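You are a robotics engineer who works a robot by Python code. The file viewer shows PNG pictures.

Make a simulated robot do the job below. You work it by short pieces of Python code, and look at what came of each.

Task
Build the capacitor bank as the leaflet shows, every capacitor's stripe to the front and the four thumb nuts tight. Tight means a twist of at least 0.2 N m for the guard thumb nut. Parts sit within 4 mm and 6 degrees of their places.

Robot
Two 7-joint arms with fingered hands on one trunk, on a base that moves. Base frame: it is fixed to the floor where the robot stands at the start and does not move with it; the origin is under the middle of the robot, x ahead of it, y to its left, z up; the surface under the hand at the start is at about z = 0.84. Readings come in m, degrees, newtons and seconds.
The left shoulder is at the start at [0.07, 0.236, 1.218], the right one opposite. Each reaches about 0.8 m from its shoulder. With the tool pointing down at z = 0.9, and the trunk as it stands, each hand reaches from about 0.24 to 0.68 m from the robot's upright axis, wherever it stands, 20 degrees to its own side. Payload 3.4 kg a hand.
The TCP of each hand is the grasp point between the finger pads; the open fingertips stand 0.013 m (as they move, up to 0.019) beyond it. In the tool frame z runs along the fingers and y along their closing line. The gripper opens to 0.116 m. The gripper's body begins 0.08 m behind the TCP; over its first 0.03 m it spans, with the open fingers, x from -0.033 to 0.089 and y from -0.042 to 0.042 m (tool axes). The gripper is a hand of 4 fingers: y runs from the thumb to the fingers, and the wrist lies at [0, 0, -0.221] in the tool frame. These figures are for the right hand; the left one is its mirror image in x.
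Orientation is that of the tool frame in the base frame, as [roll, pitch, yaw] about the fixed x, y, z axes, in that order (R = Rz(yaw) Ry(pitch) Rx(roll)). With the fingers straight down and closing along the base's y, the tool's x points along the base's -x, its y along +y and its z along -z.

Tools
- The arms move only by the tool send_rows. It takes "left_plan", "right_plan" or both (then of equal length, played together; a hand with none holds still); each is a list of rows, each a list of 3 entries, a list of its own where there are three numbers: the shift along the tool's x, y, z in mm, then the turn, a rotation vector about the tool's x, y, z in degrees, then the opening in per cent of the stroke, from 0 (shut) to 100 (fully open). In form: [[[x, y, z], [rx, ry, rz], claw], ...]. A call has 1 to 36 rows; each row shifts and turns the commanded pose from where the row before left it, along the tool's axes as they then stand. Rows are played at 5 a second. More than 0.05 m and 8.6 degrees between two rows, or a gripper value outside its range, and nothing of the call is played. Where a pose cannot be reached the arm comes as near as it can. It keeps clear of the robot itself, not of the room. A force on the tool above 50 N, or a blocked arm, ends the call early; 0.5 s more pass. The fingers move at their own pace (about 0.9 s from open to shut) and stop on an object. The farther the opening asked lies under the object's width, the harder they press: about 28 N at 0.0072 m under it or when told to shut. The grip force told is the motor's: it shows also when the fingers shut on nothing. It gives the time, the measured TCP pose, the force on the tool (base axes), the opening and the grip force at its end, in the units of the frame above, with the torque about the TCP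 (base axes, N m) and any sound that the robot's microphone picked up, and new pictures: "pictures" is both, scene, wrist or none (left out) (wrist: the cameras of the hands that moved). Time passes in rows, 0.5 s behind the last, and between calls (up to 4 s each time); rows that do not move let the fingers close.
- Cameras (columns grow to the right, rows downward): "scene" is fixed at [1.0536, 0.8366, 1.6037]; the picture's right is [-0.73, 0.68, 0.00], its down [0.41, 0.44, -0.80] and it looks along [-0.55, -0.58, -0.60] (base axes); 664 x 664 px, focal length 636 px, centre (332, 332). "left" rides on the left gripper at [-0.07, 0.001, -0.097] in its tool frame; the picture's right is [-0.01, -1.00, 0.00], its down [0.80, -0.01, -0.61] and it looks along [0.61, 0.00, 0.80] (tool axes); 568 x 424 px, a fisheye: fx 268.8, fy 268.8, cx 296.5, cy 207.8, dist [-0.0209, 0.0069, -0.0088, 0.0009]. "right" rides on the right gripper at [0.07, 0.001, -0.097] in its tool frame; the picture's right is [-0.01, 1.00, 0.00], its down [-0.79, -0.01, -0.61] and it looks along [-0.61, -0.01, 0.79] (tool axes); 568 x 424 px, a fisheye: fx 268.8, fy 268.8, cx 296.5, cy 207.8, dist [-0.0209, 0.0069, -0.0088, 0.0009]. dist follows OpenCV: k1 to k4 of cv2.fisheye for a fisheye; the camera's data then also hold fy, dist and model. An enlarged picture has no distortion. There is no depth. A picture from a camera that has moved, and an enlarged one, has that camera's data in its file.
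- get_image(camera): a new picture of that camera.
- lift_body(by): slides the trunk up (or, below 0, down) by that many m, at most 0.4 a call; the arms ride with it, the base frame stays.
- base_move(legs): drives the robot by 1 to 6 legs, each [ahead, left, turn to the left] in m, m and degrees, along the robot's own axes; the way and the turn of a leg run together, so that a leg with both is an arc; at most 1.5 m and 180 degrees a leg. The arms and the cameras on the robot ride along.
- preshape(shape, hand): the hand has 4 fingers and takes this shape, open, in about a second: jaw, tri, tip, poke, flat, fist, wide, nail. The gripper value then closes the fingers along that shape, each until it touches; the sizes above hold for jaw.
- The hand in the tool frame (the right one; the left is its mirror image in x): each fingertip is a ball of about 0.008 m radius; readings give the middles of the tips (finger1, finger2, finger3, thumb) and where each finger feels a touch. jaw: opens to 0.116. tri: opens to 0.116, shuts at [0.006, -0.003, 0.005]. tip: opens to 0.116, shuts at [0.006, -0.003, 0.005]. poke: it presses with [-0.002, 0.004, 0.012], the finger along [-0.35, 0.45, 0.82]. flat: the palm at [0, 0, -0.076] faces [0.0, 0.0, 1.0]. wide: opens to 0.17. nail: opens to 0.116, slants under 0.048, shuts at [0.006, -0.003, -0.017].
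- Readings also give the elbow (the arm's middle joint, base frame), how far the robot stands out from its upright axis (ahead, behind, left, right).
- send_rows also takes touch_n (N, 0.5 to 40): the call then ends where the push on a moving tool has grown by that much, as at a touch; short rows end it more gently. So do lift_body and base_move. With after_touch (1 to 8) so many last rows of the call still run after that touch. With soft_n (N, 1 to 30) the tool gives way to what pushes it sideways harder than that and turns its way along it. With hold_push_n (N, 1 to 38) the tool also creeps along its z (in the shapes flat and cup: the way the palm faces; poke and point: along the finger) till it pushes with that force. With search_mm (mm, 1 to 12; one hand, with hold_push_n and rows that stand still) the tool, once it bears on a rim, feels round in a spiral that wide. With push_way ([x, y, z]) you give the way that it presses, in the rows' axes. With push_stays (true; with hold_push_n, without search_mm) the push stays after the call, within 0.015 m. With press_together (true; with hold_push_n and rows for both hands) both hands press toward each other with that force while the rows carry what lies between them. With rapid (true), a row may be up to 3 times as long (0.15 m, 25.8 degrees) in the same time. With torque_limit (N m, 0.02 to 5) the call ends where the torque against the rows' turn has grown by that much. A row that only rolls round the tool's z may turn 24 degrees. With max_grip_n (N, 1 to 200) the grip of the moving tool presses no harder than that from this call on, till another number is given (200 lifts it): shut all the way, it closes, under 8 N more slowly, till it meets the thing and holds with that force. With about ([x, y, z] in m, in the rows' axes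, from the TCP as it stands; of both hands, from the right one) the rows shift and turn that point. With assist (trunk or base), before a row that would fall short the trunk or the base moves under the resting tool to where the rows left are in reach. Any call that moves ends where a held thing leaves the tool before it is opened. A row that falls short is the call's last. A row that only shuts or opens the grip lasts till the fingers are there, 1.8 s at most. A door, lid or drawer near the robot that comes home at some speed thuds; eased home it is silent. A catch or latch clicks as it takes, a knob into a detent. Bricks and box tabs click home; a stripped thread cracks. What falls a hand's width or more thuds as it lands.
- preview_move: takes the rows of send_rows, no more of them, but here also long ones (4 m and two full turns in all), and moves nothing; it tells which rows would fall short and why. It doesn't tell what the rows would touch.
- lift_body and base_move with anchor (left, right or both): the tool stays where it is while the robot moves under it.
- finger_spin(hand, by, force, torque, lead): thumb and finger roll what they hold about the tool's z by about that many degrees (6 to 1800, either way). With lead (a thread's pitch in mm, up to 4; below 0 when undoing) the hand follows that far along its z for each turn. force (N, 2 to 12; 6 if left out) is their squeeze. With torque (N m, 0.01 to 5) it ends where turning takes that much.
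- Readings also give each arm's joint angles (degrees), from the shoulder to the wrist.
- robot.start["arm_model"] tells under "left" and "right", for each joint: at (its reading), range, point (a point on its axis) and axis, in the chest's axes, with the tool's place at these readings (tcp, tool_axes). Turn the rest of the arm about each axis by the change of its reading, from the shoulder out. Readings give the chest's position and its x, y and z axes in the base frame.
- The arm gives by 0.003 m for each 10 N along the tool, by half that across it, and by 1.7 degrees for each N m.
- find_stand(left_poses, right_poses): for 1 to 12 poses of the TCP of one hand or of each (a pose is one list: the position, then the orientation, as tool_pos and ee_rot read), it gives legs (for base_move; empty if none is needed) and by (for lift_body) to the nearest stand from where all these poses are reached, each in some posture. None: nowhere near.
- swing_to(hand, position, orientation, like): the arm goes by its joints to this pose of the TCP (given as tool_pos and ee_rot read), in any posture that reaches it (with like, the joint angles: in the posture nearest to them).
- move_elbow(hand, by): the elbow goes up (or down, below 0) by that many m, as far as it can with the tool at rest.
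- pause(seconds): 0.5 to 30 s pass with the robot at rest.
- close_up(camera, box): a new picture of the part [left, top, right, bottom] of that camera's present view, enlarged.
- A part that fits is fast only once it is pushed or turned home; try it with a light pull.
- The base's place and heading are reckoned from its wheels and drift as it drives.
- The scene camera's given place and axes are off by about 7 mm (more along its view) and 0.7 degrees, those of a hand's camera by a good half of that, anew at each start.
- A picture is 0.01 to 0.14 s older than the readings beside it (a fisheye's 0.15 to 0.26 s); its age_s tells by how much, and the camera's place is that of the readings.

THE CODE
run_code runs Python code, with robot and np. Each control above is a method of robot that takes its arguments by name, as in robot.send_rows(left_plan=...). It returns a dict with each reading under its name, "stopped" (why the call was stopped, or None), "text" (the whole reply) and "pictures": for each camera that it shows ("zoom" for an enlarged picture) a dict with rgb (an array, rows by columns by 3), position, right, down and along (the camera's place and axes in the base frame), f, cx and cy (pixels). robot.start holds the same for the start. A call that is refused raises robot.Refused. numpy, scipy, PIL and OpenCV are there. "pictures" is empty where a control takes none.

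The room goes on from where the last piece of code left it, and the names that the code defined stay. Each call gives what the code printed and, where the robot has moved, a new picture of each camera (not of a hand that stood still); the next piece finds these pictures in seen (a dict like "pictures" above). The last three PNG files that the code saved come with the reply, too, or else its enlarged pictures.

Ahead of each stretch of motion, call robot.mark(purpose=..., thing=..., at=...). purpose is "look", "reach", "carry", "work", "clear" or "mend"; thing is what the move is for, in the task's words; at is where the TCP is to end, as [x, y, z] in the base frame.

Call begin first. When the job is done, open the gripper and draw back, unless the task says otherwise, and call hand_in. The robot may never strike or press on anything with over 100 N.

Request:
begin()

```text
The code runs in /workdir/runs/start0.
t: 0.0
left_tool_pos: [0.5117, 0.1191, 1.0997]
left_ee_rot: [-179.9, -0.1, -180.0]
left_ft_force: [0.5, 0.3, 0.6]
left_wrist_torque: [-0.01, -0.01, 0.0]
left_grip_width: 0.116
left_grip_force: 0.1
left_shape: jaw
left_fingertips: [[-0.0187, 0.0665, 0.0052], [0.0188, 0.0664, 0.005], [0.0195, -0.0657, 0.005], [-0.0193, -0.0663, 0.0054]]
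left_joint angles: [86.9, 27.4, -67.2, 84.6, -95.2, 110.9, -34.3]
left_elbow: [0.3224, 0.3342, 1.218]
right_tool_pos: [0.3837, -0.2807, 1.1691]
right_ee_rot: [179.9, 0.0, 179.9]
right_ft_force: [0.4, -0.7, 0.1]
right_wrist_torque: [0.0, -0.01, -0.01]
right_grip_width: 0.1157
right_grip_force: 0.1
right_shape: jaw
right_fingertips: [[0.0191, 0.0657, 0.005], [-0.0194, 0.0659, 0.0052], [-0.0189, -0.0658, 0.005], [0.0191, -0.0655, 0.0054]]
right_joint angles: [-8.1, 129.0, 26.3, 115.5, -49.0, 85.6, 126.1]
right_elbow: [0.1207, -0.442, 1.3938]
trunk travel left (down, up): [-0.725, 0.215]
robot x, y, heading: [0.0012, 0.0009, -0.2]
stands out: [0.608, 0.263, 0.412, 0.519]
chest position: [0.0029, -0.0005, 1.2181]
chest axes: [[1.0, 0.0, -0.0026], [0.0, 1.0, 0.0006], [0.0026, -0.0006, 1.0]]
at 0 s; pictures: scene, right, left
```

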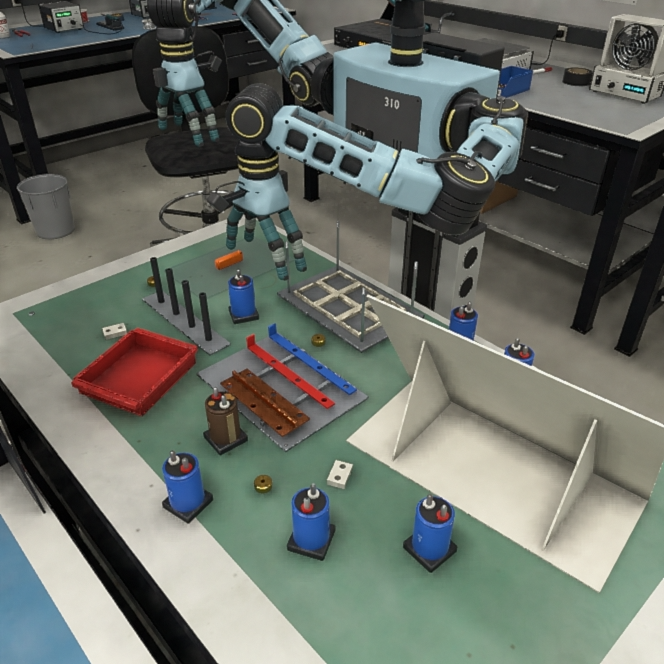

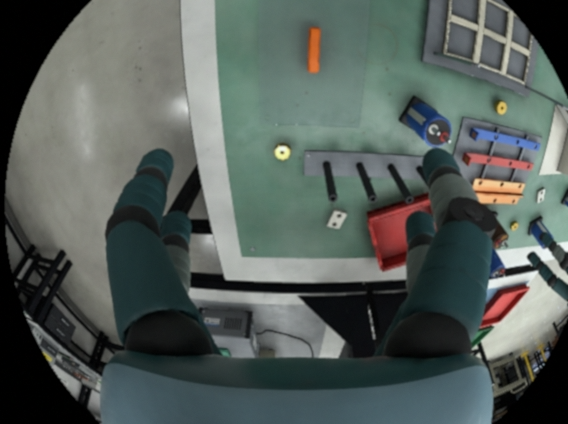

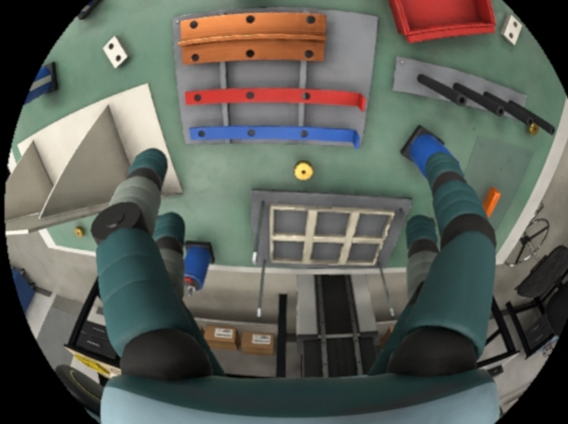

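```python
import numpy as np, cv2, json, os
from PIL import Image
print(robot.start.keys())
print(robot.start['arm_model'])
for k,p in robot.start['pictures'].items():
    print(k,{a:(b if a!='rgb' else b.shape) for a,b in p.items()})
def save(p,name):
    Image.fromarray(np.asarray(p['rgb']).astype(np.uint8)).save(name)
z1=robot.close_up(camera='scene',box=[120,200,340,420])
z2=robot.close_up(camera='scene',box=[260,200,560,420])
z3=robot.close_up(camera='scene',box=[140,330,480,580])
for i,z in enumerate([z1,z2,z3]):
    p=z['pictures']['zoom']; print({a:(b if a!='rgb' else b.shape) for a,b in p.items()})
    save(p,f'z{i}.png')
```

```text
dict_keys(['stopped', 'text', 't', 'left_tool_pos', 'left_ee_rot', 'left_ft_force', 'left_wrist_torque', 'left_grip_width', 'left_grip_force', 'left_shape', 'left_fingertips', 'left_joint angles', 'left_elbow', 'right_tool_pos', 'right_ee_rot', 'right_ft_force', 'right_wrist_torque', 'right_grip_width', 'right_grip_force', 'right_shape', 'right_fingertips', 'right_joint angles', 'right_elbow', 'trunk travel left (down, up)', 'robot x, y, heading', 'stands out', 'chest position', 'chest axes', 'pictures', 'arm_model'])
{'left': {'at': [86.87, 27.37, -67.15, 84.55, -95.18, 110.95, -34.35], 'range': [[-66.0, 170.0], [-23.0, 147.0], [-147.0, 147.0], [2.0, 144.0], [-164.0, 164.0], [-115.0, 115.0], [-172.0, 172.0]], 'point': [[0.0668, 0.1699, 0.0002], [0.0668, 0.2368, 0.0001], [0.1396, 0.2745, -0.0037], [0.3221, 0.3391, -0.0021], [0.3972, 0.2796, 0.0306], [0.5057, 0.1205, 0.1049], [0.5059, 0.1204, 0.0499]], 'axis': [[0.0, -1.0, 0.0006], [0.052, 0.0006, 0.9986], [-0.8869, -0.4596, 0.0465], [0.1303, -0.3454, -0.9294], [-0.5254, 0.7709, -0.3601], [0.8256, 0.5642, 0.0033], [-0.0043, 0.0005, 1.0]], 'slides': [False, False, False, False, False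, False, False], 'tcp': [0.5066, 0.1203, -0.1165], 'tool_axes': [[-1.0, 0.0, -0.0043], [0.0, 1.0, -0.0005], [0.0043, -0.0005, -1.0]]}, 'right': {'at': [-8.09, 128.99, 26.3, 115.46, -49.03, 85.63, 126.09], 'range': [[-66.0, 170.0], [-23.0, 147.0], [-147.0, 147.0], [2.0, 144.0], [-164.0, 164.0], [-115.0, 115.0], [-172.0, 172.0]], 'point': [[0.0668, -0.1685, 0.0004], [0.0668, -0.2354, 0.0004], [0.074, -0.2991, 0.0516], [0.1174, -0.4398, 0.1772], [0.2096, -0.3996, 0.189], [0.3762, -0.2787, 0.1741], [0.3765, -0.2787, 0.1191]], 'axis': [[0.0, -1.0, 0.0006], [-0.9904, 0.0001, 0.1381], [0.0869, -0.7769, 0.6236], [-0.3426, 0.5645, 0.751], [0.8072, 0.5858, -0.0721], [-0.5875, 0.8092, -0.0033], [0.0052, -0.0002, -1.0]], 'slides': [False, False, False, False, False, False, False], 'tcp': [0.3773, -0.2788, -0.0473], 'tool_axes': [[-1.0, 0.0018, -0.0052], [0.0018, 1.0, -0.0002], [0.0052, -0.0002, -1.0]]}}
scene {'position': array([1.0536, 0.8366, 1.6037]), 'right': array([-0.7288,  0.6848,  0.    ]), 'down': array([ 0.4125,  0.439 , -0.7982]), 'along': array([-0.5466, -0.5817, -0.6023]), 'f': 636.5, 'cx': 332.0, 'cy': 332.0, 'age_s': 0.032, 'rgb': (664, 664, 3)}
right {'position': array([ 0.3131, -0.28  ,  1.2661]), 'right': array([ 1.230e-02,  9.999e-01, -4.000e-04]), 'down': array([ 0.7953, -0.0095,  0.6061]), 'along': array([ 0.606 , -0.0077, -0.7954]), 'f': 268.8, 'cx': 296.5, 'cy': 207.8, 'fy': 268.8, 'dist': array([-0.0209,  0.0069, -0.0088,  0.0009]), 'model': 'fisheye', 'age_s': 0.24, 'rgb': (424, 568, 3)}
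left {'position': array([0.5823, 0.1198, 1.1953]), 'right': array([ 0.0083, -1.    , -0.0024]), 'down': array([-0.7938, -0.0081,  0.6082]), 'along': array([-0.6082, -0.0031, -0.7938]), 'f': 268.8, 'cx': 296.5, 'cy': 207.8, 'fy': 268.8, 'dist': array([-0.0209,  0.0069, -0.0088,  0.0009]), 'model': 'fisheye', 'age_s': 0.19, 'rgb': (424, 568, 3)}
{'position': array([1.0536, 0.8366, 1.6037]), 'right': array([-0.7288,  0.6848,  0.    ]), 'down': array([ 0.4125,  0.439 , -0.7982]), 'along': array([-0.5466, -0.5817, -0.6023]), 'f': 1920.9, 'cx': 639.9, 'cy': 398.4, 'age_s': 0.032, 'rgb': (664, 664, 3)}
{'position': array([1.0536, 0.8366, 1.6037]), 'right': array([-0.7288,  0.6848,  0.    ]), 'down': array([ 0.4125,  0.439 , -0.7982]), 'along': array([-0.5466, -0.5817, -0.6023]), 'f': 1408.7, 'cx': 159.4, 'cy': 380.7, 'age_s': 0.032, 'rgb': (664, 664, 3)}
{'position': array([1.0536, 0.8366, 1.6037]), 'right': array([-0.7288,  0.6848,  0.    ]), 'down': array([ 0.4125,  0.439 , -0.7982]), 'along': array([-0.5466, -0.5817, -0.6023]), 'f': 1243.0, 'cx': 375.0, 'cy': 91.8, 'age_s': 0.032, 'rgb': (664, 664, 3)}
at 0 s; pictures: z0.png, z1.png, z2.png
```

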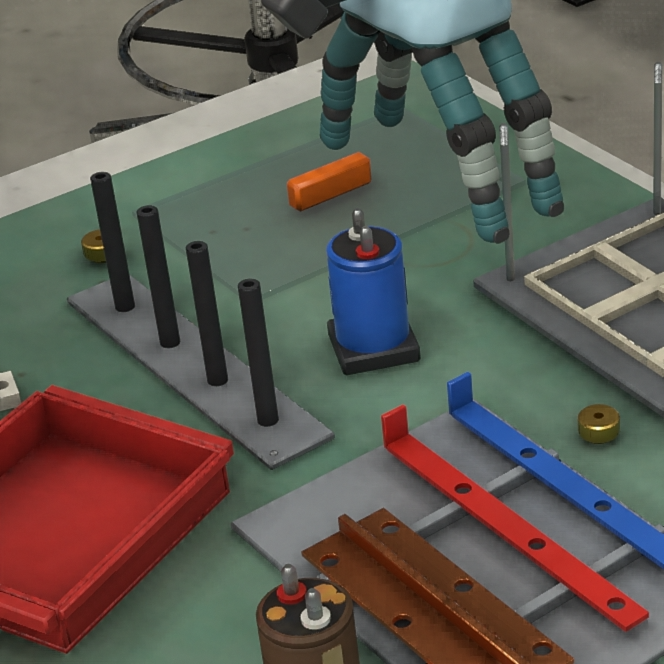

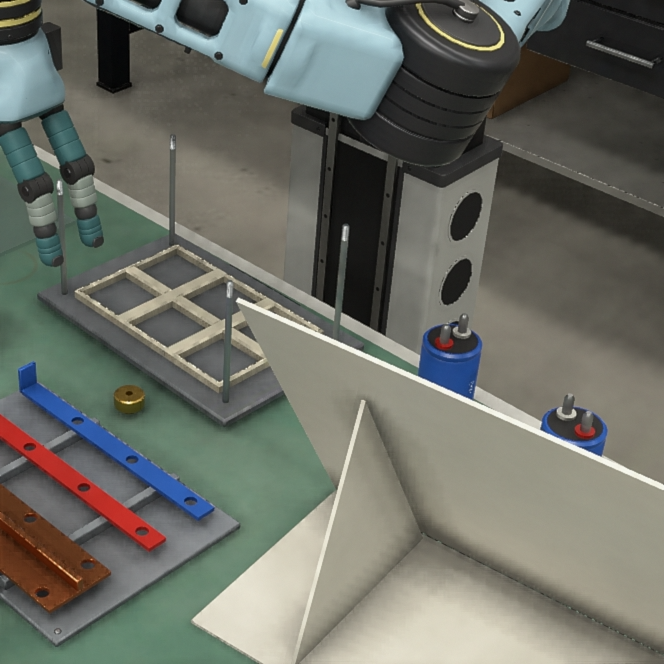

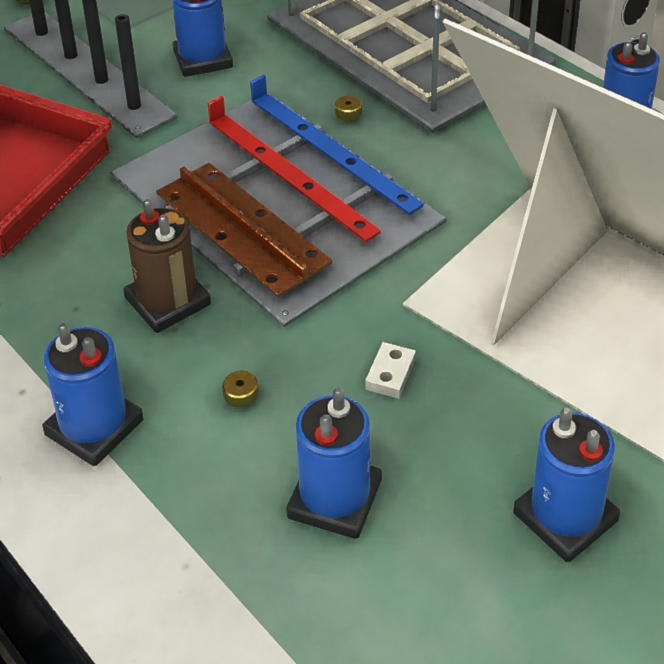

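```python
from scipy.spatial.transform import Rotation as Rot
np.set_printoptions(precision=4,suppress=True)
def ray(p,u,v):
    if p.get('model')=='fisheye':
        x=(u-p['cx'])/p['f']; y=(v-p['cy'])/p['fy']; td=np.hypot(x,y); k=p['dist']
        th=td
        for _ in range(20):
            f=th*(1+k[0]*th**2+k[1]*th**4+k[2]*th**6+k[3]*th**8)-td
            df=1+3*k[0]*th**2+5*k[1]*th**4+7*k[2]*th**6+9*k[3]*th**8
            th-=f/df
        s=np.sin(th)/max(td,1e-9)
        d=x*s*p['right']+y*s*p['down']+np.cos(th)*p['along']
    else:
        d=(u-p['cx'])/p['f']*p['right']+(v-p['cy'])/p['f']*p['down']+p['along']
    return np.array(p['position'],float),d/np.linalg.norm(d)
def onz(p,u,v,z):
    o,d=ray(p,u,v); return o+d*(z-o[2])/d[2]
def proj(p,X):
    X=np.asarray(X,float)-p['position']
    x,y,z=X@p['right'],X@p['down'],X@p['along']
    if p.get('model')=='fisheye':
        r=np.hypot(x,y); th=np.arctan2(r,z); k=p['dist']
        td=th*(1+k[0]*th**2+k[1]*th**4+k[2]*th**6+k[3]*th**8)
        return np.stack([p['cx']+p['f']*td*x/r,p['cy']+p['fy']*td*y/r],-1)
    return np.stack([p['cx']+p['f']*x/z,p['cy']+p['f']*y/z],-1)
def tri(obs):
    A=np.zeros((3,3));b=np.zeros(3)
    for p,u,v in obs:
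        o,d=ray(p,u,v);M=np.eye(3)-np.outer(d,d);A+=M;b+=M@o
    X=np.linalg.solve(A,b)
    return X,[round(float(np.linalg.norm(np.cross(X-ray(p,u,v)[0],ray(p,u,v)[1]))),4) for p,u,v in obs]
def zoom(cam,box,name=None):
    p=robot.close_up(camera=cam,box=[int(b) for b in box])['pictures']['zoom']
    if name: save(p,name)
    return p
S0=robot.start['pictures']['scene'];L0=robot.start['pictures']['left'];R0=robot.start['pictures']['right']
for n,(u,v) in dict(leaf_topR=(366,296),leaf_base_fr=(347,440),leaf_base_fl=(600,590),tray_c1=(278,293),tray_c2=(362,351),cap1=(188,507),cap2=(311,542),cap3=(430,555),nut=(263,485)).items():
    print(n,onz(S0,u,v,0.84))
za=zoom('left',[160,0,400,160],'za.png')
zb=zoom('left',[230,150,430,300],'zb.png')
zc=zoom('right',[250,0,560,240],'zc.png')
for p in (za,zb,zc): print({a:(b if a!='rgb' else b.shape) for a,b in p.items()})
```

```text
leaf_topR [0.219  0.0554 0.84  ]
leaf_base_fr [0.5424 0.3282 0.84  ]
leaf_base_fl [0.4875 0.7414 0.84  ]
tray_c1 [ 0.3497 -0.0835  0.84  ]
tray_c2 [0.36   0.1824 0.84  ]
cap1 [0.8043 0.2642 0.84  ]
cap2 [0.7127 0.4313 0.84  ]
cap3 [0.6083 0.5574 0.84  ]
nut [0.6993 0.3073 0.84  ]
{'position': array([0.5823, 0.1198, 1.1953]), 'right': array([ 0.0083, -1.    , -0.0024]), 'down': array([-0.7938, -0.0081,  0.6082]), 'along': array([-0.6082, -0.0031, -0.7938]), 'f': 439.7, 'cx': 332.1, 'cy': 576.4, 'age_s': 0.19, 'rgb': (568, 568, 3)}
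{'position': array([0.5823, 0.1198, 1.1953]), 'right': array([ 0.0083, -1.    , -0.0024]), 'down': array([-0.7938, -0.0081,  0.6082]), 'along': array([-0.6082, -0.0031, -0.7938]), 'f': 679.0, 'cx': 179.2, 'cy': 231.2, 'age_s': 0.19, 'rgb': (568, 568, 3)}
{'position': array([ 0.3131, -0.28  ,  1.2661]), 'right': array([ 0.0123,  0.9999, -0.0004]), 'down': array([ 0.7953, -0.0095,  0.6061]), 'along': array([ 0.606 , -0.0077, -0.7954]), 'f': 239.6, 'cx': 53.9, 'cy': 513.7, 'age_s': 0.24, 'rgb': (568, 568, 3)}
at 0 s; pictures: za.png, zb.png, zc.png
```

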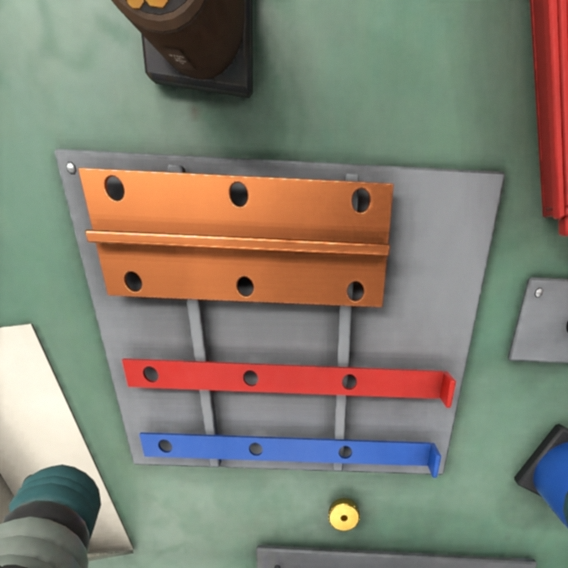

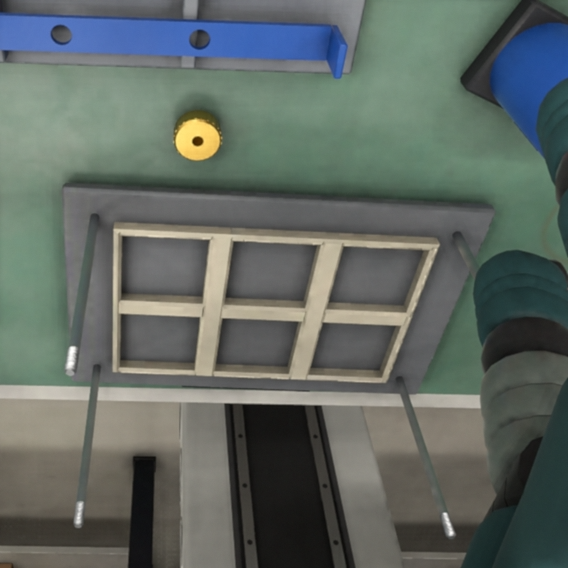

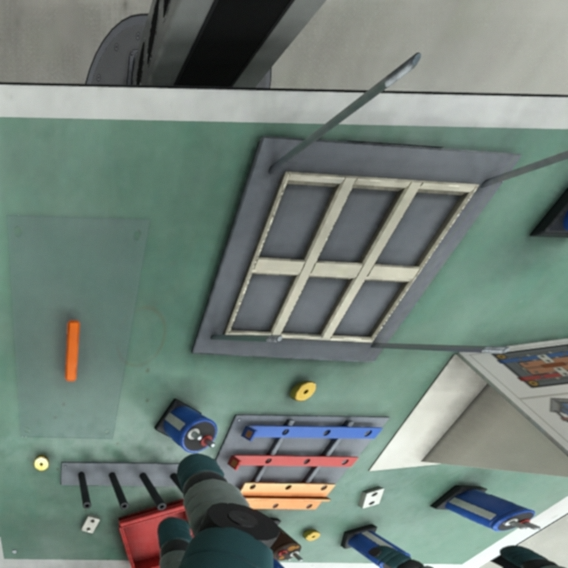

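```python
za=zoom('right',[500,60,568,160],'za.png')
zb=zoom('left',[0,70,200,270],'zb.png')
zc=zoom('scene',[330,270,664,604],'zc.png')
```

```text
at 0 s; pictures: za.png, zb.png, zc.png
```

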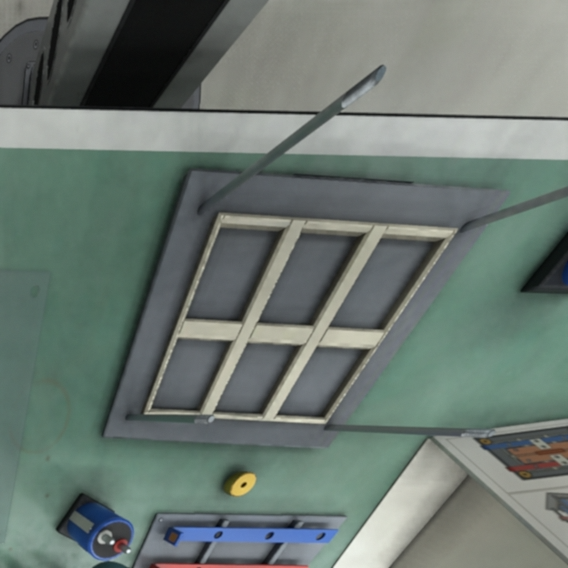

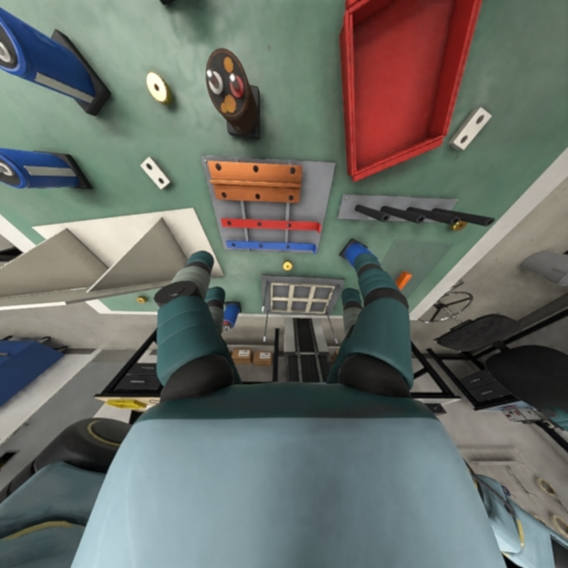

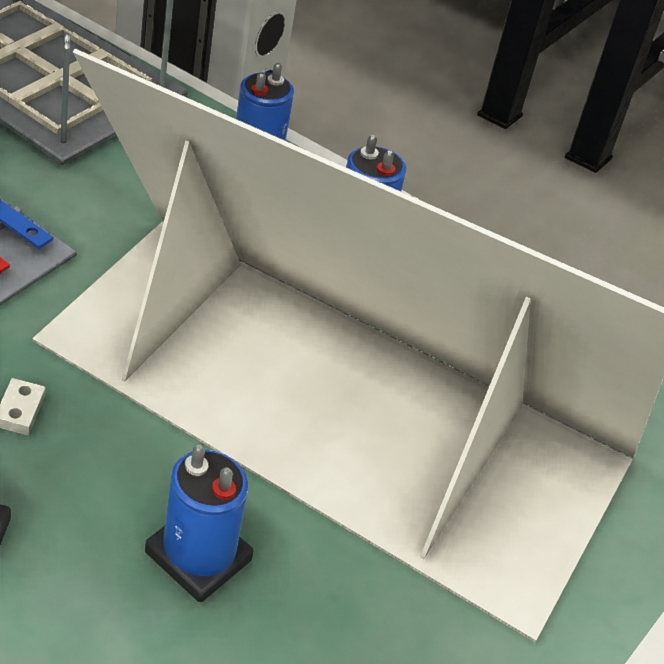

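```python
p=zc
for n,(u,v) in dict(baseA=(34,340),baseB=(537,640),baseC=(631,458),rib1=(240,262),rib2=(525,402)).items():
    print(n,onz(p,u,v,0.843))
print(tri([(zc,76,50),(za,545,425)]))
print('ribtop', [onz(zc,188,142,z) for z in (0.95,1.0,1.05)])
print('topcorner', [onz(zc,76,50,z) for z in (0.95,1.0,1.05,1.1)])
z1=zoom('scene',[430,290,550,410],'za.png')
z2=zoom('left',[130,215,230,315],'zb.png')
z3=zoom('left',[60,200,120,260],'zc.png')
print(robot.start['text'])
```

```text
baseA [0.5459 0.3319 0.843 ]
baseB [0.4921 0.7432 0.843 ]
baseC [0.3068 0.7186 0.843 ]
rib1 [0.3508 0.389  0.843 ]
rib2 [0.3147 0.6381 0.843 ]
(array([0.3405, 0.1912, 0.975 ]), [0.0156, 0.0156])
ribtop [array([0.3654, 0.3303, 0.95  ]), array([0.4181, 0.369 , 1.    ]), array([0.4707, 0.4077, 1.05  ])]
topcorner [array([0.3342, 0.1687, 0.95  ]), array([0.3892, 0.2198, 1.    ]), array([0.4442, 0.2708, 1.05  ]), array([0.4993, 0.3219, 1.1   ])]
t: 0.0
left_tool_pos: [0.5117, 0.1191, 1.0997]
left_ee_rot: [-179.9, -0.1, -180.0]
left_ft_force: [0.5, 0.3, 0.6]
left_wrist_torque: [-0.01, -0.01, 0.0]
left_grip_width: 0.116
left_grip_force: 0.1
left_shape: jaw
left_fingertips: [[-0.0187, 0.0665, 0.0052], [0.0188, 0.0664, 0.005], [0.0195, -0.0657, 0.005], [-0.0193, -0.0663, 0.0054]]
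left_joint angles: [86.9, 27.4, -67.2, 84.6, -95.2, 110.9, -34.3]
left_elbow: [0.3224, 0.3342, 1.218]
right_tool_pos: [0.3837, -0.2807, 1.1691]
right_ee_rot: [179.9, 0.0, 179.9]
right_ft_force: [0.4, -0.7, 0.1]
right_wrist_torque: [0.0, -0.01, -0.01]
right_grip_width: 0.1157
right_grip_force: 0.1
right_shape: jaw
right_fingertips: [[0.0191, 0.0657, 0.005], [-0.0194, 0.0659, 0.0052], [-0.0189, -0.0658, 0.005], [0.0191, -0.0655, 0.0054]]
right_joint angles: [-8.1, 129.0, 26.3, 115.5, -49.0, 85.6, 126.1]
right_elbow: [0.1207, -0.442, 1.3938]
trunk travel left (down, up): [-0.725, 0.215]
robot x, y, heading: [0.0012, 0.0009, -0.2]
stands out: [0.608, 0.263, 0.412, 0.519]
chest position: [0.0029, -0.0005, 1.2181]
chest axes: [[1.0, 0.0, -0.0026], [0.0, 1.0, 0.0006], [0.0026, -0.0006, 1.0]]
at 0 s; pictures: za.png, zb.png, zc.png
```

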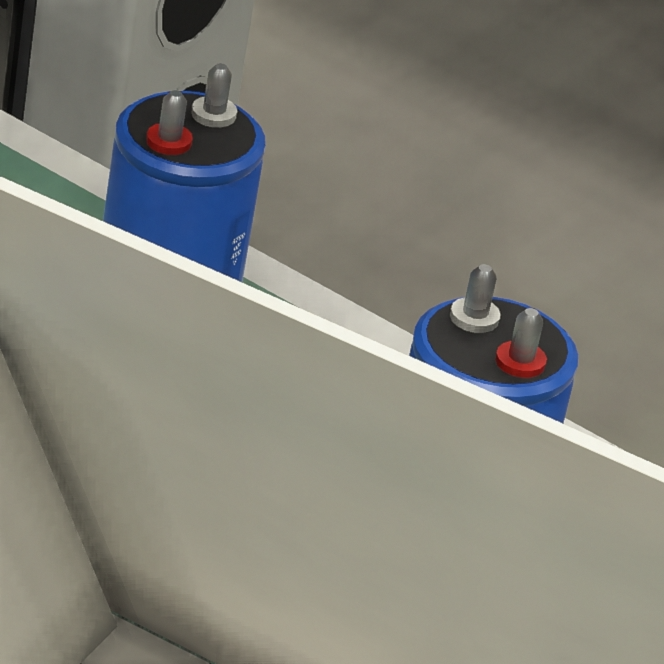

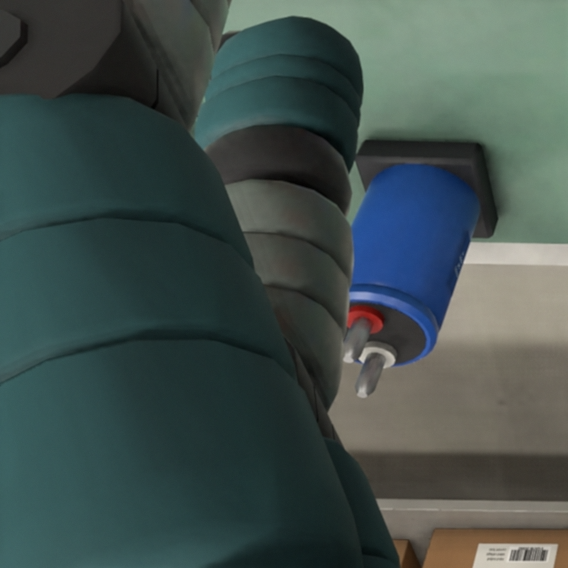

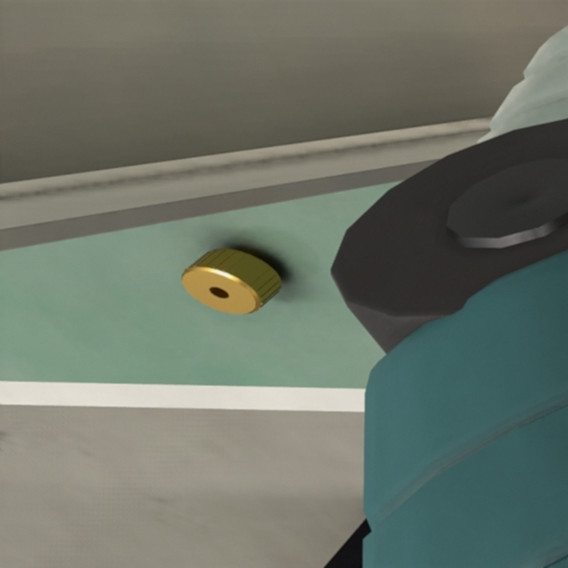

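```python
def ortho(p,x0,x1,y0,y1,z,res=0.0015,grid=0.1):
    xs=np.arange(x1,x0,-res); ys=np.arange(y1,y0,-res)
    X,Y=np.meshgrid(xs,ys,indexing='ij')
    P=np.stack([X,Y,np.full_like(X,z)],-1)
    uv=proj(p,P.reshape(-1,3)).reshape(X.shape+(2,)).astype(np.float32)
    im=cv2.remap(np.ascontiguousarray(p['rgb']).astype(np.uint8),uv[...,0]-0.0,uv[...,1]-0.0,cv2.INTER_CUBIC)
    if grid:
        for g in np.arange(np.ceil(x0/grid)*grid,x1,grid):
            r=int(round((x1-g)/res)); ov=im.copy(); cv2.line(ov,(0,r),(im.shape[1],r),(255,255,0),1); im=cv2.addWeighted(ov,0.35,im,0.65,0); cv2.putText(im,f'{g:.3f}'.rstrip('0'),(2,r-2),0,0.4,(255,255,0),1)
        for g in np.arange(np.ceil(y0/grid)*grid,y1,grid):
            c=int(round((y1-g)/res)); ov=im.copy(); cv2.line(ov,(c,0),(c,im.shape[0]),(255,255,0),1); im=cv2.addWeighted(ov,0.35,im,0.65,0); cv2.putText(im,f'{g:.3f}'.rstrip('0'),(c+2,12),0,0.4,(255,255,0),1)
    return im
def sv(im,name): Image.fromarray(im).save(name)
sv(ortho(S0,0.0,1.1,-0.6,1.0,0.84),'za.png')
sv(ortho(L0,0.0,1.1,-0.6,1.0,0.84),'zb.png')
sv(ortho(R0,0.0,1.1,-0.6,1.0,0.84),'zc.png')
```

```text
at 0 s; pictures: za.png, zb.png, zc.png
```

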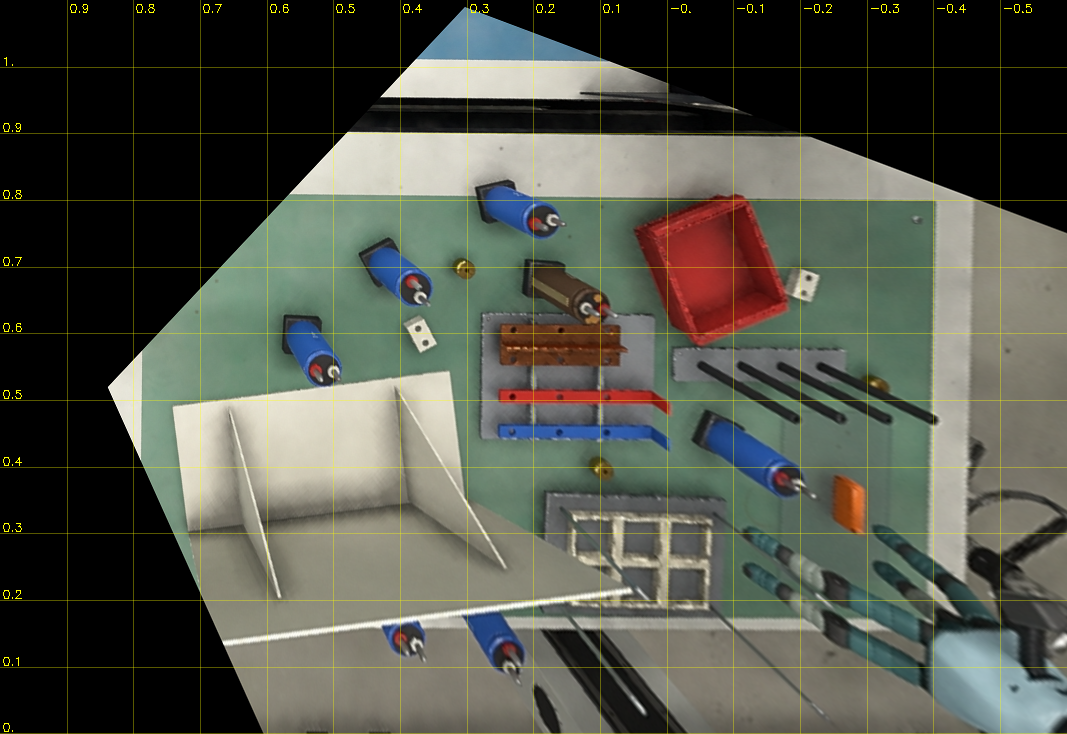

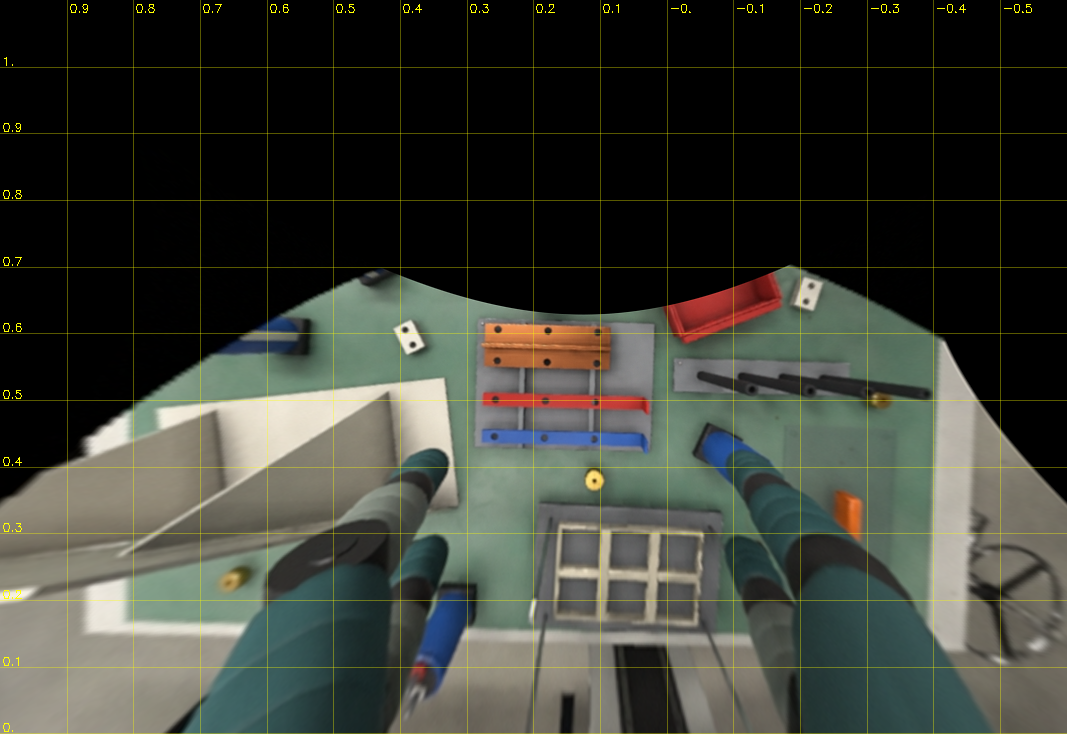

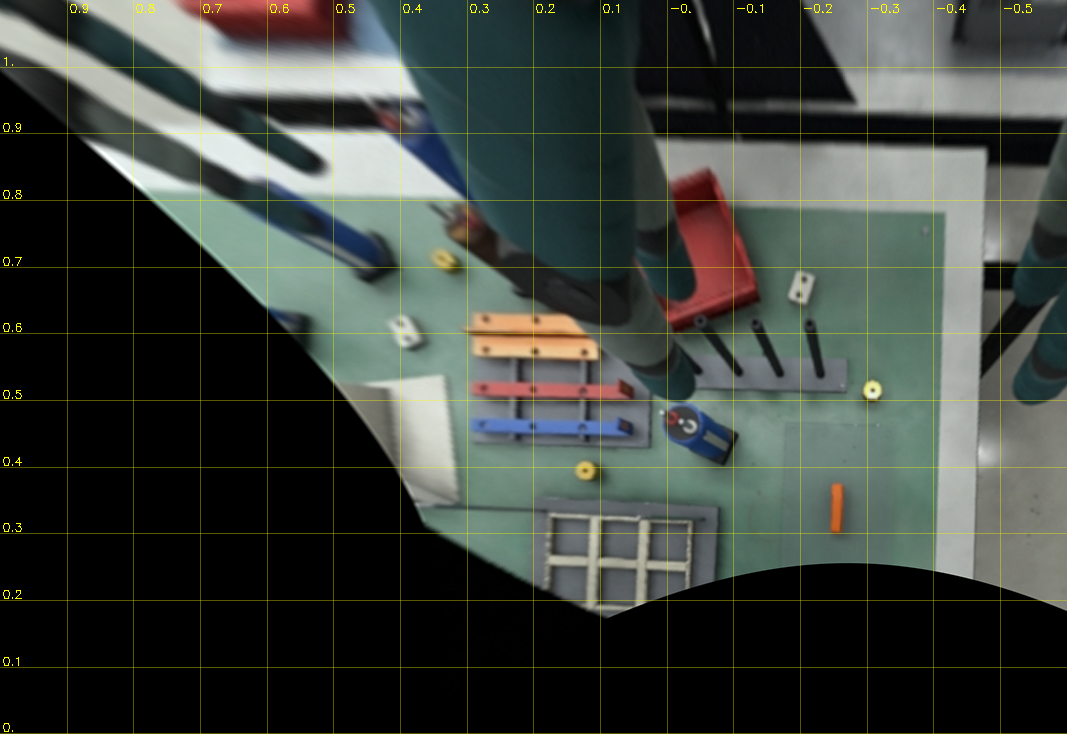

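```python
from scipy.optimize import least_squares
from scipy.spatial.transform import Slerp
AM=robot.start['arm_model']
ST=dict(robot.start)
def upd(r):
    for k,v in r.items():
        if k not in('pictures',): ST[k]=v
    return r
def chest(st=None):
    st=st or ST
    return np.array(st['chest position'],float),np.array(st['chest axes'],float).T
def fk(h,q,ch=None):
    m=AM[h]; R=np.eye(3); t=np.zeros(3); pts=[]
    for i in range(7):
        a=np.array(m['axis'][i]);a/=np.linalg.norm(a); p=np.array(m['point'][i])
        pts.append(R@p+t)
        Ri=Rot.from_rotvec(a*np.radians(q[i]-m['at'][i])).as_matrix()
        t=R@(p-Ri@p)+t; R=R@Ri
    tcp=R@np.array(m['tcp'])+t; Rt=R@np.array(m['tool_axes']).T
    c,Rc=ch or chest()
    return Rc@tcp+c,Rc@Rt,np.array([Rc@p+c for p in pts])
def rotm(rpy): return Rot.from_euler('xyz',rpy,degrees=True).as_matrix()
def rpy(R): return Rot.from_matrix(R).as_euler('xyz',degrees=True)
def pose(h): return np.array(ST[h+'_tool_pos'],float),rotm(ST[h+'_ee_rot'])
def ik(h,p,R,q0=None,ch=None,w=0.02):
    q0=np.array(ST[h+'_joint angles'] if q0 is None else q0,float); rg=np.array(AM[h]['range'])
    def f(q):
        a,b,_=fk(h,q,ch)
        return np.r_[(a-p)*1000,np.degrees(Rot.from_matrix(b@R.T).as_rotvec())*3,(q-q0)*w]
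    s=least_squares(f,np.clip(q0,rg[:,0]+1.1,rg[:,1]-1.1),bounds=(rg[:,0]+1,rg[:,1]-1),max_nfev=60)
    return s.x,np.linalg.norm(s.fun[:3]),np.linalg.norm(s.fun[3:6])/3
def down(yaw,tilt=0,tdir=0):
    "tool z down; yaw = heading of the tool x axis; tilt: fingers lean toward heading tdir"
    R=rotm([180,0,yaw])
    ax=np.array([np.sin(np.radians(tdir)),-np.cos(np.radians(tdir)),0])
    return Rot.from_rotvec(ax*np.radians(tilt)).as_matrix()@R
print(down(0,30,0)[:,2],down(0,30,90)[:,2])
for h in('left','right'):
    a,b,pts=fk(h,ST[h+'_joint angles']); print(a,rpy(b)); print(pts)
print(tri([(S0,465,311),(L0,196,281)]))
print(onz(S0,464,310,0.925),onz(S0,520,350,0.925))
for yaw in (-180,-135,-90,-45,0,45,90,135):
    q,e,er=ik('left',np.array([0.22,0.36,1.15]),down(yaw)); print(yaw,q.round(),round(e,1),round(er,1),fk('left',q)[2][3])
```

```text
[ 0.5   -0.    -0.866] [ 0.     0.5   -0.866]
[0.5093 0.1199 1.1003] [ 179.9728    0.1653 -179.962 ]
[[0.0697 0.1694 1.2182]
 [0.0697 0.2363 1.2182]
 [0.1425 0.274  1.2142]
 [0.3249 0.3387 1.2155]
 [0.4001 0.2792 1.2479]
 [0.5087 0.1199 1.3217]
 [0.5088 0.1199 1.2667]]
[ 0.3799 -0.279   1.1695] [179.9588   0.123  179.916 ]
[[ 0.0697 -0.169   1.2182]
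 [ 0.0697 -0.2359  1.2182]
 [ 0.077  -0.2996  1.2693]
 [ 0.1208 -0.4404  1.3948]
 [ 0.213  -0.4001  1.4063]
 [ 0.3795 -0.2791  1.3909]
 [ 0.3796 -0.2791  1.3359]]
(array([0.206 , 0.2981, 0.9205]), [0.0015, 0.0015])
[0.2128 0.2994 0.925 ] [0.2388 0.438  0.925 ]
-180 [ 91. 113. -52. 141. -58. 114. -55.] 0.0 0.0 [-0.0148  0.4976  1.2339]
-135 [ 91. 113. -52. 141. -58. 114. -10.] 0.0 0.0 [-0.0148  0.4976  1.2339]
-90 [ 91. 113. -52. 141. -58. 114.  35.] 0.0 0.0 [-0.0148  0.4975  1.2339]
-45 [ 91. 113. -52. 141. -58. 114.  80.] 0.0 0.0 [-0.0148  0.4975  1.2339]
0 [ 89. 113. -50. 141. -57. 113. 125.] 0.0 0.0 [-0.0183  0.4961  1.2385]
45 [  81.  105.  -42.  143.  -56.  114. -171.] 25.6 9.5 [0.0212 0.5055 1.2471]
90 [  91.  113.  -52.  141.  -58.  114. -145.] 0.0 0.0 [-0.0148  0.4976  1.2339]
135 [  91.  113.  -52.  141.  -58.  114. -100.] 0.0 0.0 [-0.0148  0.4976  1.2339]
at 0 s; pictures: none, as the robot has not moved
```

```python
def path_rows(p0,R0_,g0,wps,vmax=0.045,amax=8.0,smooth=True,n=None):
    """wps: list of (p,R,g[,opts]); polyline with per-segment step limits; returns rows and poses"""
    rows=[];poses=[];p=p0.copy();R=R0_.copy();g=g0
    for w in wps:
        p1=np.array(w[0],float);R1=w[1] if w[1] is not None else R;g1=w[2] if w[2] is not None else g
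        o=w[3] if len(w)>3 else {}
        rv=Rot.from_matrix(R.T@R1).as_rotvec()
        k=max(1,int(np.ceil(np.linalg.norm(p1-p)/o.get('v',vmax)-1e-9)),int(np.ceil(np.degrees(np.linalg.norm(rv))/o.get('a',amax)-1e-9)),o.get('n',1))
        pa,Ra,ga=p.copy(),R.copy(),g
        for i in range(1,k+1):
            s=i/k; pn=pa+(p1-pa)*s; Rn=Ra@Rot.from_rotvec(rv*s).as_matrix(); gn=g1 if o.get('gnow') else ga+(g1-ga)*s
            rows.append([[float(x) for x in R.T@(pn-p)*1000],[float(x) for x in np.degrees(Rot.from_matrix(R.T@Rn).as_rotvec())],float(np.clip(gn,0,100))])
            p,R=pn,Rn;poses.append((p.copy(),R.copy(),gn))
        g=g1
    return rows,poses
G={'left':100.,'right':100.}
def plan(h,wps,**k):
    p,R=pose(h); return path_rows(p,R,G[h],wps,**k)
def brief(r,hs=('left','right')):
    print('t',r.get('t'),'stopped:',r.get('stopped'))
    for h in hs:
        print(h,r[h+'_tool_pos'],r[h+'_ee_rot'],'F',r[h+'_ft_force'],'T',r[h+'_wrist_torque'],'w',r[h+'_grip_width'],'gf',r[h+'_grip_force'],'q',r[h+'_joint angles'],'elb',r[h+'_elbow'])
def prev(h,rows):
    r=robot.preview_move(**{h+'_plan':rows}); print(r['text']); return r
rows,ps=plan('left',[([0.38,0.20,1.10],down(-90),100),([0.25,0.35,1.10],down(20,20,25),100)])
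print(len(rows))
r=prev('left',rows); print(r.keys())
q=None
for p,R,g in ps[::3]:
    q,e,er=ik('left',p,R,q); print(p,q.round(),round(e,1),round(er,1),fk('left',q)[2][3])
```

```text
26
left hand would fall short: row 19, 20, 21, 22, 23, 24, 26 (row 19: joint 4 at its end (1 is at the shoulder); short by 0.008 m and 4.0 degrees; the last pose is in reach with the trunk moved by -0.1 m; with assist the robot looks for a place from which the rows are in reach)
left fingertips at the last pose, as now bent (base frame): [[0.257, 0.283, 1.086], [0.291, 0.295, 1.099], [0.245, 0.419, 1.103], [0.211, 0.407, 1.09]]
dict_keys(['stopped', 'text', 'left hand would fall short', 'left fingertips at the last pose, as now bent (base frame)', 'pictures'])
[0.5007 0.1258 1.0997] [ 86.  29. -67.  88. -94. 111. -26.] 0.0 0.0 [0.3213 0.3473 1.2127]
[0.4678 0.1461 1.0998] [ 84.  36. -64.  98. -92. 112.   1.] 0.0 0.0 [0.3055 0.3773 1.2061]
[0.4349 0.1663 1.0999] [ 82.  43. -63. 108. -88. 113.  26.] 0.0 0.0 [0.2864 0.405  1.2029]
[0.402  0.1865 1.0999] [ 82.  50. -61. 117. -85. 112.  51.] 0.0 0.0 [0.2633 0.4311 1.2033]
[0.3707 0.2107 1.1   ] [ 81.  60. -59. 126. -81. 110.  74.] 0.0 0.0 [0.2281 0.4609 1.207 ]
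[0.3429 0.2429 1.1   ] [ 80.  74. -56. 136. -79. 104.  93.] 0.0 0.0 [0.1674 0.4934 1.217 ]
[0.315 0.275 1.1  ] [ 76.  88. -51. 143. -77. 100. 110.] 4.1 1.7 [0.1037 0.509  1.2287]
[0.2871 0.3071 1.1   ] [ 63. 102. -37. 143. -71.  95. 123.] 17.4 7.1 [0.0447 0.5075 1.2569]
[0.2593 0.3393 1.1   ] [ 57. 122. -34. 143. -64.  85. 132.] 27.5 11.0 [-0.0273  0.4767  1.3102]
at 0 s; pictures: scene
```

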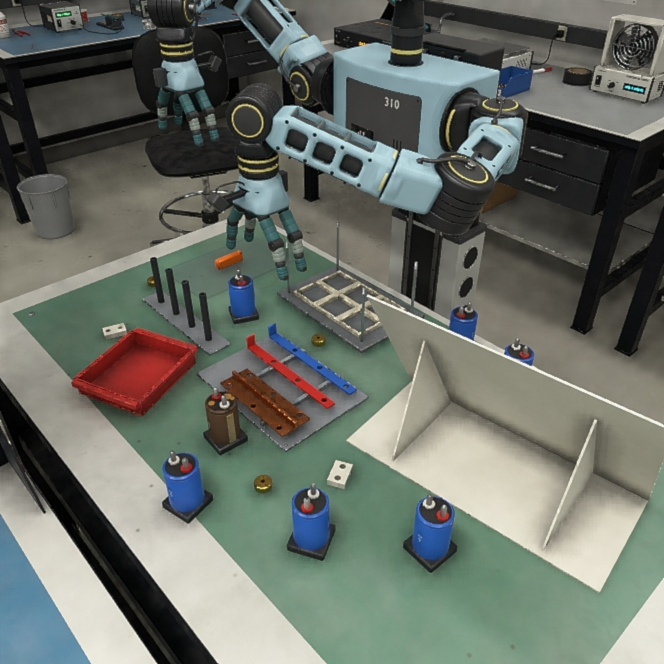

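```python
zs=zoom('scene',[370,190,510,330],'za.png')
for z in (0.85,0.9,0.95,1.0,1.05):
    print(z,onz(S0,392,212,z),onz(S0,457,243,z),onz(S0,487,228,z))
def P6(p,R): return [float(x) for x in p]+[float(x) for x in rpy(R)]
tests={'capfar1':[0.79,0.255,0.90],'capfar2':[0.705,0.425,0.90],'capfar3':[0.60,0.55,0.90],'near':[0.21,0.30,0.9],'pocket':[0.21,0.05,0.9],'post':[0.175,0.17,1.0]}
for n,p in tests.items():
    r=robot.find_stand(left_poses=[P6(p,down(180))]); print(n,r['text'])
r=robot.find_stand(left_poses=[P6(p,down(180)) for p in tests.values()]);print(r['text'])
```

```text
0.85 [-0.1026 -0.1642  0.85  ] [-0.0944  0.0554  0.85  ] [-0.2106  0.0593  0.85  ]
0.9 [-0.0259 -0.0978  0.9   ] [-0.0183  0.1072  0.9   ] [-0.1267  0.1108  0.9   ]
0.95 [ 0.0508 -0.0314  0.95  ] [0.0579 0.159  0.95  ] [-0.0428  0.1624  0.95  ]
1.0 [0.1275 0.035  1.    ] [0.1341 0.2109 1.    ] [0.041 0.214 1.   ]
1.05 [0.2042 0.1014 1.05  ] [0.2102 0.2627 1.05  ] [0.1249 0.2655 1.05  ]
capfar1 legs: [[0.075, 0.075, 0.0], [0.0, 0.0, -30.0]]
by: 0.0
capfar2 legs: [[0.075, 0.225, 0.0], [0.0, 0.0, -30.0]]
by: 0.0
capfar3 legs: [[0.15, 0.075, 0.0]]
by: 0.0
near legs: []
by: 0.1
pocket legs: []
by: 0.0
post legs: []
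by: -0.2
legs: None
by: None
at 0 s; pictures: scene, za.png
```

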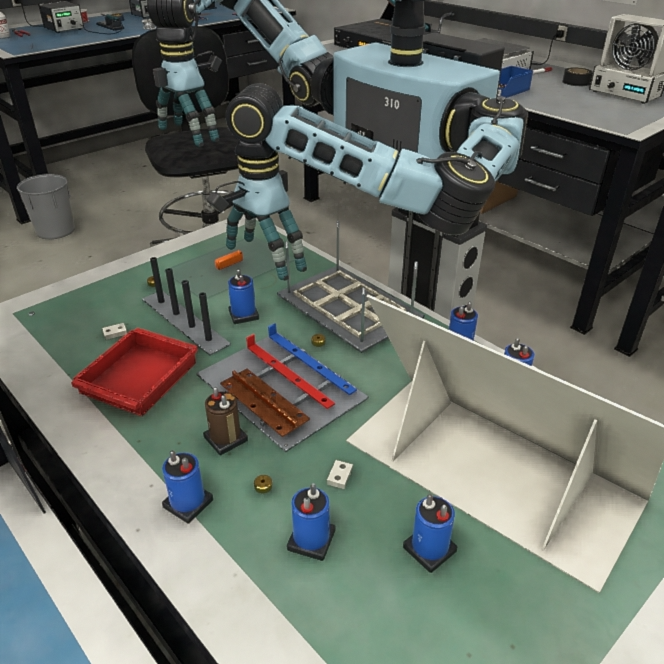

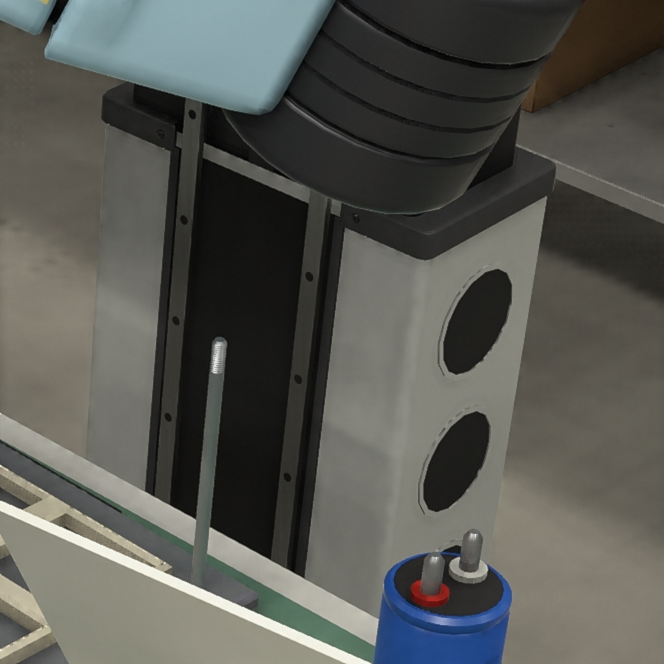

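```python
def fs(l=None,r=None):
    k={}
    if l: k['left_poses']=l
    if r: k['right_poses']=r
    return robot.find_stand(**k)['text'].replace('\n',' ')
for yaw in (0,-90,180):
    L=[P6(p,down(yaw)) for p in ([0.21,0.30,0.91],[0.21,0.30,1.04],[0.24,0.44,0.91],[0.21,0.13,0.92],[0.21,0.13,1.04],[0.21,0.06,0.92],[0.21,0.06,1.04],[0.285,0.06,1.04])]
    print(yaw,'caps',fs(L))
    L=[P6(p,down(yaw)) for p in ([0.175,0.17,0.93],[0.175,0.17,1.10],[0.32,0.17,1.10])]
    print(yaw,'left posts',fs(L))
    Rr=[P6(p,down(yaw)) for p in ([0.175,-0.055,0.93],[0.175,-0.055,1.10],[0.32,-0.055,1.10],[0.175,0.17,1.10],[0.54,-0.05,0.93])]
    print(yaw,'right posts',fs(None,Rr))
```

```text
0 caps legs: [[-0.15, 0.0, 0.0]] by: 0.0
0 left posts legs: [[-0.075, 0.075, 0.0]] by: 0.0
0 right posts legs: [[0.0, -0.075, 0.0], [0.0, 0.0, 15.0]] by: 0.1
-90 caps legs: [[-0.15, 0.0, 0.0]] by: 0.0
-90 left posts legs: [[-0.075, 0.075, 0.0]] by: 0.0
-90 right posts legs: [[0.0, -0.15, 0.0], [0.0, 0.0, 30.0]] by: 0.1
180 caps legs: [[-0.15, 0.0, 0.0]] by: 0.0
180 left posts legs: [[-0.075, 0.075, 0.0]] by: 0.0
180 right posts legs: [[-0.075, -0.075, 0.0], [0.0, 0.0, 15.0]] by: 0.0
at 0 s; pictures: scene
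```

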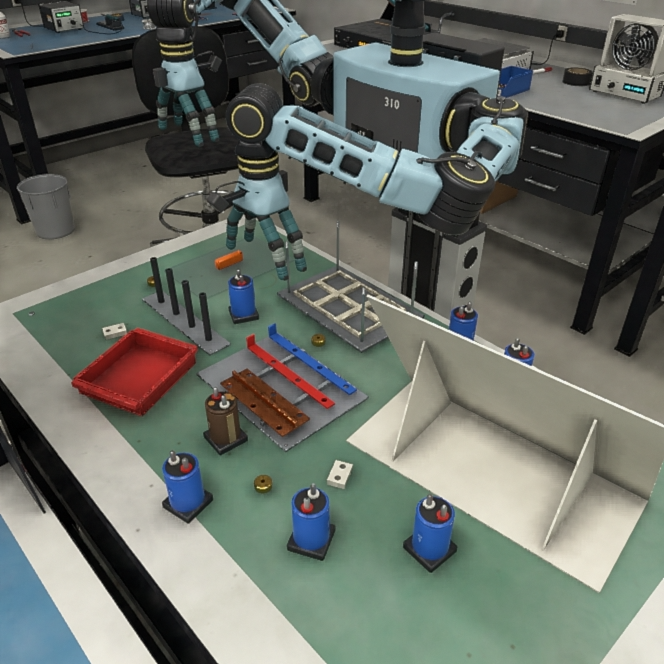

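```python
print('bench legs behind',onz(S0,581,312,0.0),onz(S0,627,337,0.0),onz(S0,311,200,0.0),'chair',onz(S0,190,215,0.25),onz(S0,190,150,0.5))
Z0={}
def sz(name,u,v,half=56):
    Z0[name]=zoom('scene',[u-half,v-half,u+half,v+half]); return Z0[name]
for n,(u,v) in dict(c1=(185,485),c2=(311,520),c3=(432,530),c4=(241,297),c56=(490,340),brown=(225,420),blk1=(340,474),blk2=(114,331),sleeves=(182,300),bars=(290,385),tray1=(330,300),tray2=(380,310),guard=(215,262),nutA=(263,485),nutB=(319,340)).items():
    sz(n,u,v)
def tile(ims,cols,s=None):
    ims=[np.asarray(i['rgb'] if isinstance(i,dict) else i) for i in ims]
    if s: ims=[cv2.resize(i,(s,s),interpolation=cv2.INTER_AREA) for i in ims]
    while len(ims)%cols: ims.append(np.zeros_like(ims[0]))
    return np.vstack([np.hstack(ims[i:i+cols]) for i in range(0,len(ims),cols)])
sv(tile([Z0[k] for k in('c1','c2','c3','c4')],2),'za.png')
sv(tile([Z0[k] for k in('brown','blk1','sleeves','guard')],2),'zb.png')
sv(tile([Z0[k] for k in('bars','tray1','tray2','blk2')],2),'zc.png')
```

```text
bench legs behind [-1.2932 -0.0736  0.    ] [-1.2684  0.1492  0.    ] [-1.1792 -1.7165  0.    ] chair [-0.3127 -1.5856  0.25  ] [-0.4275 -1.7009  0.5   ]
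at 0 s; pictures: za.png, zb.png, zc.png
```

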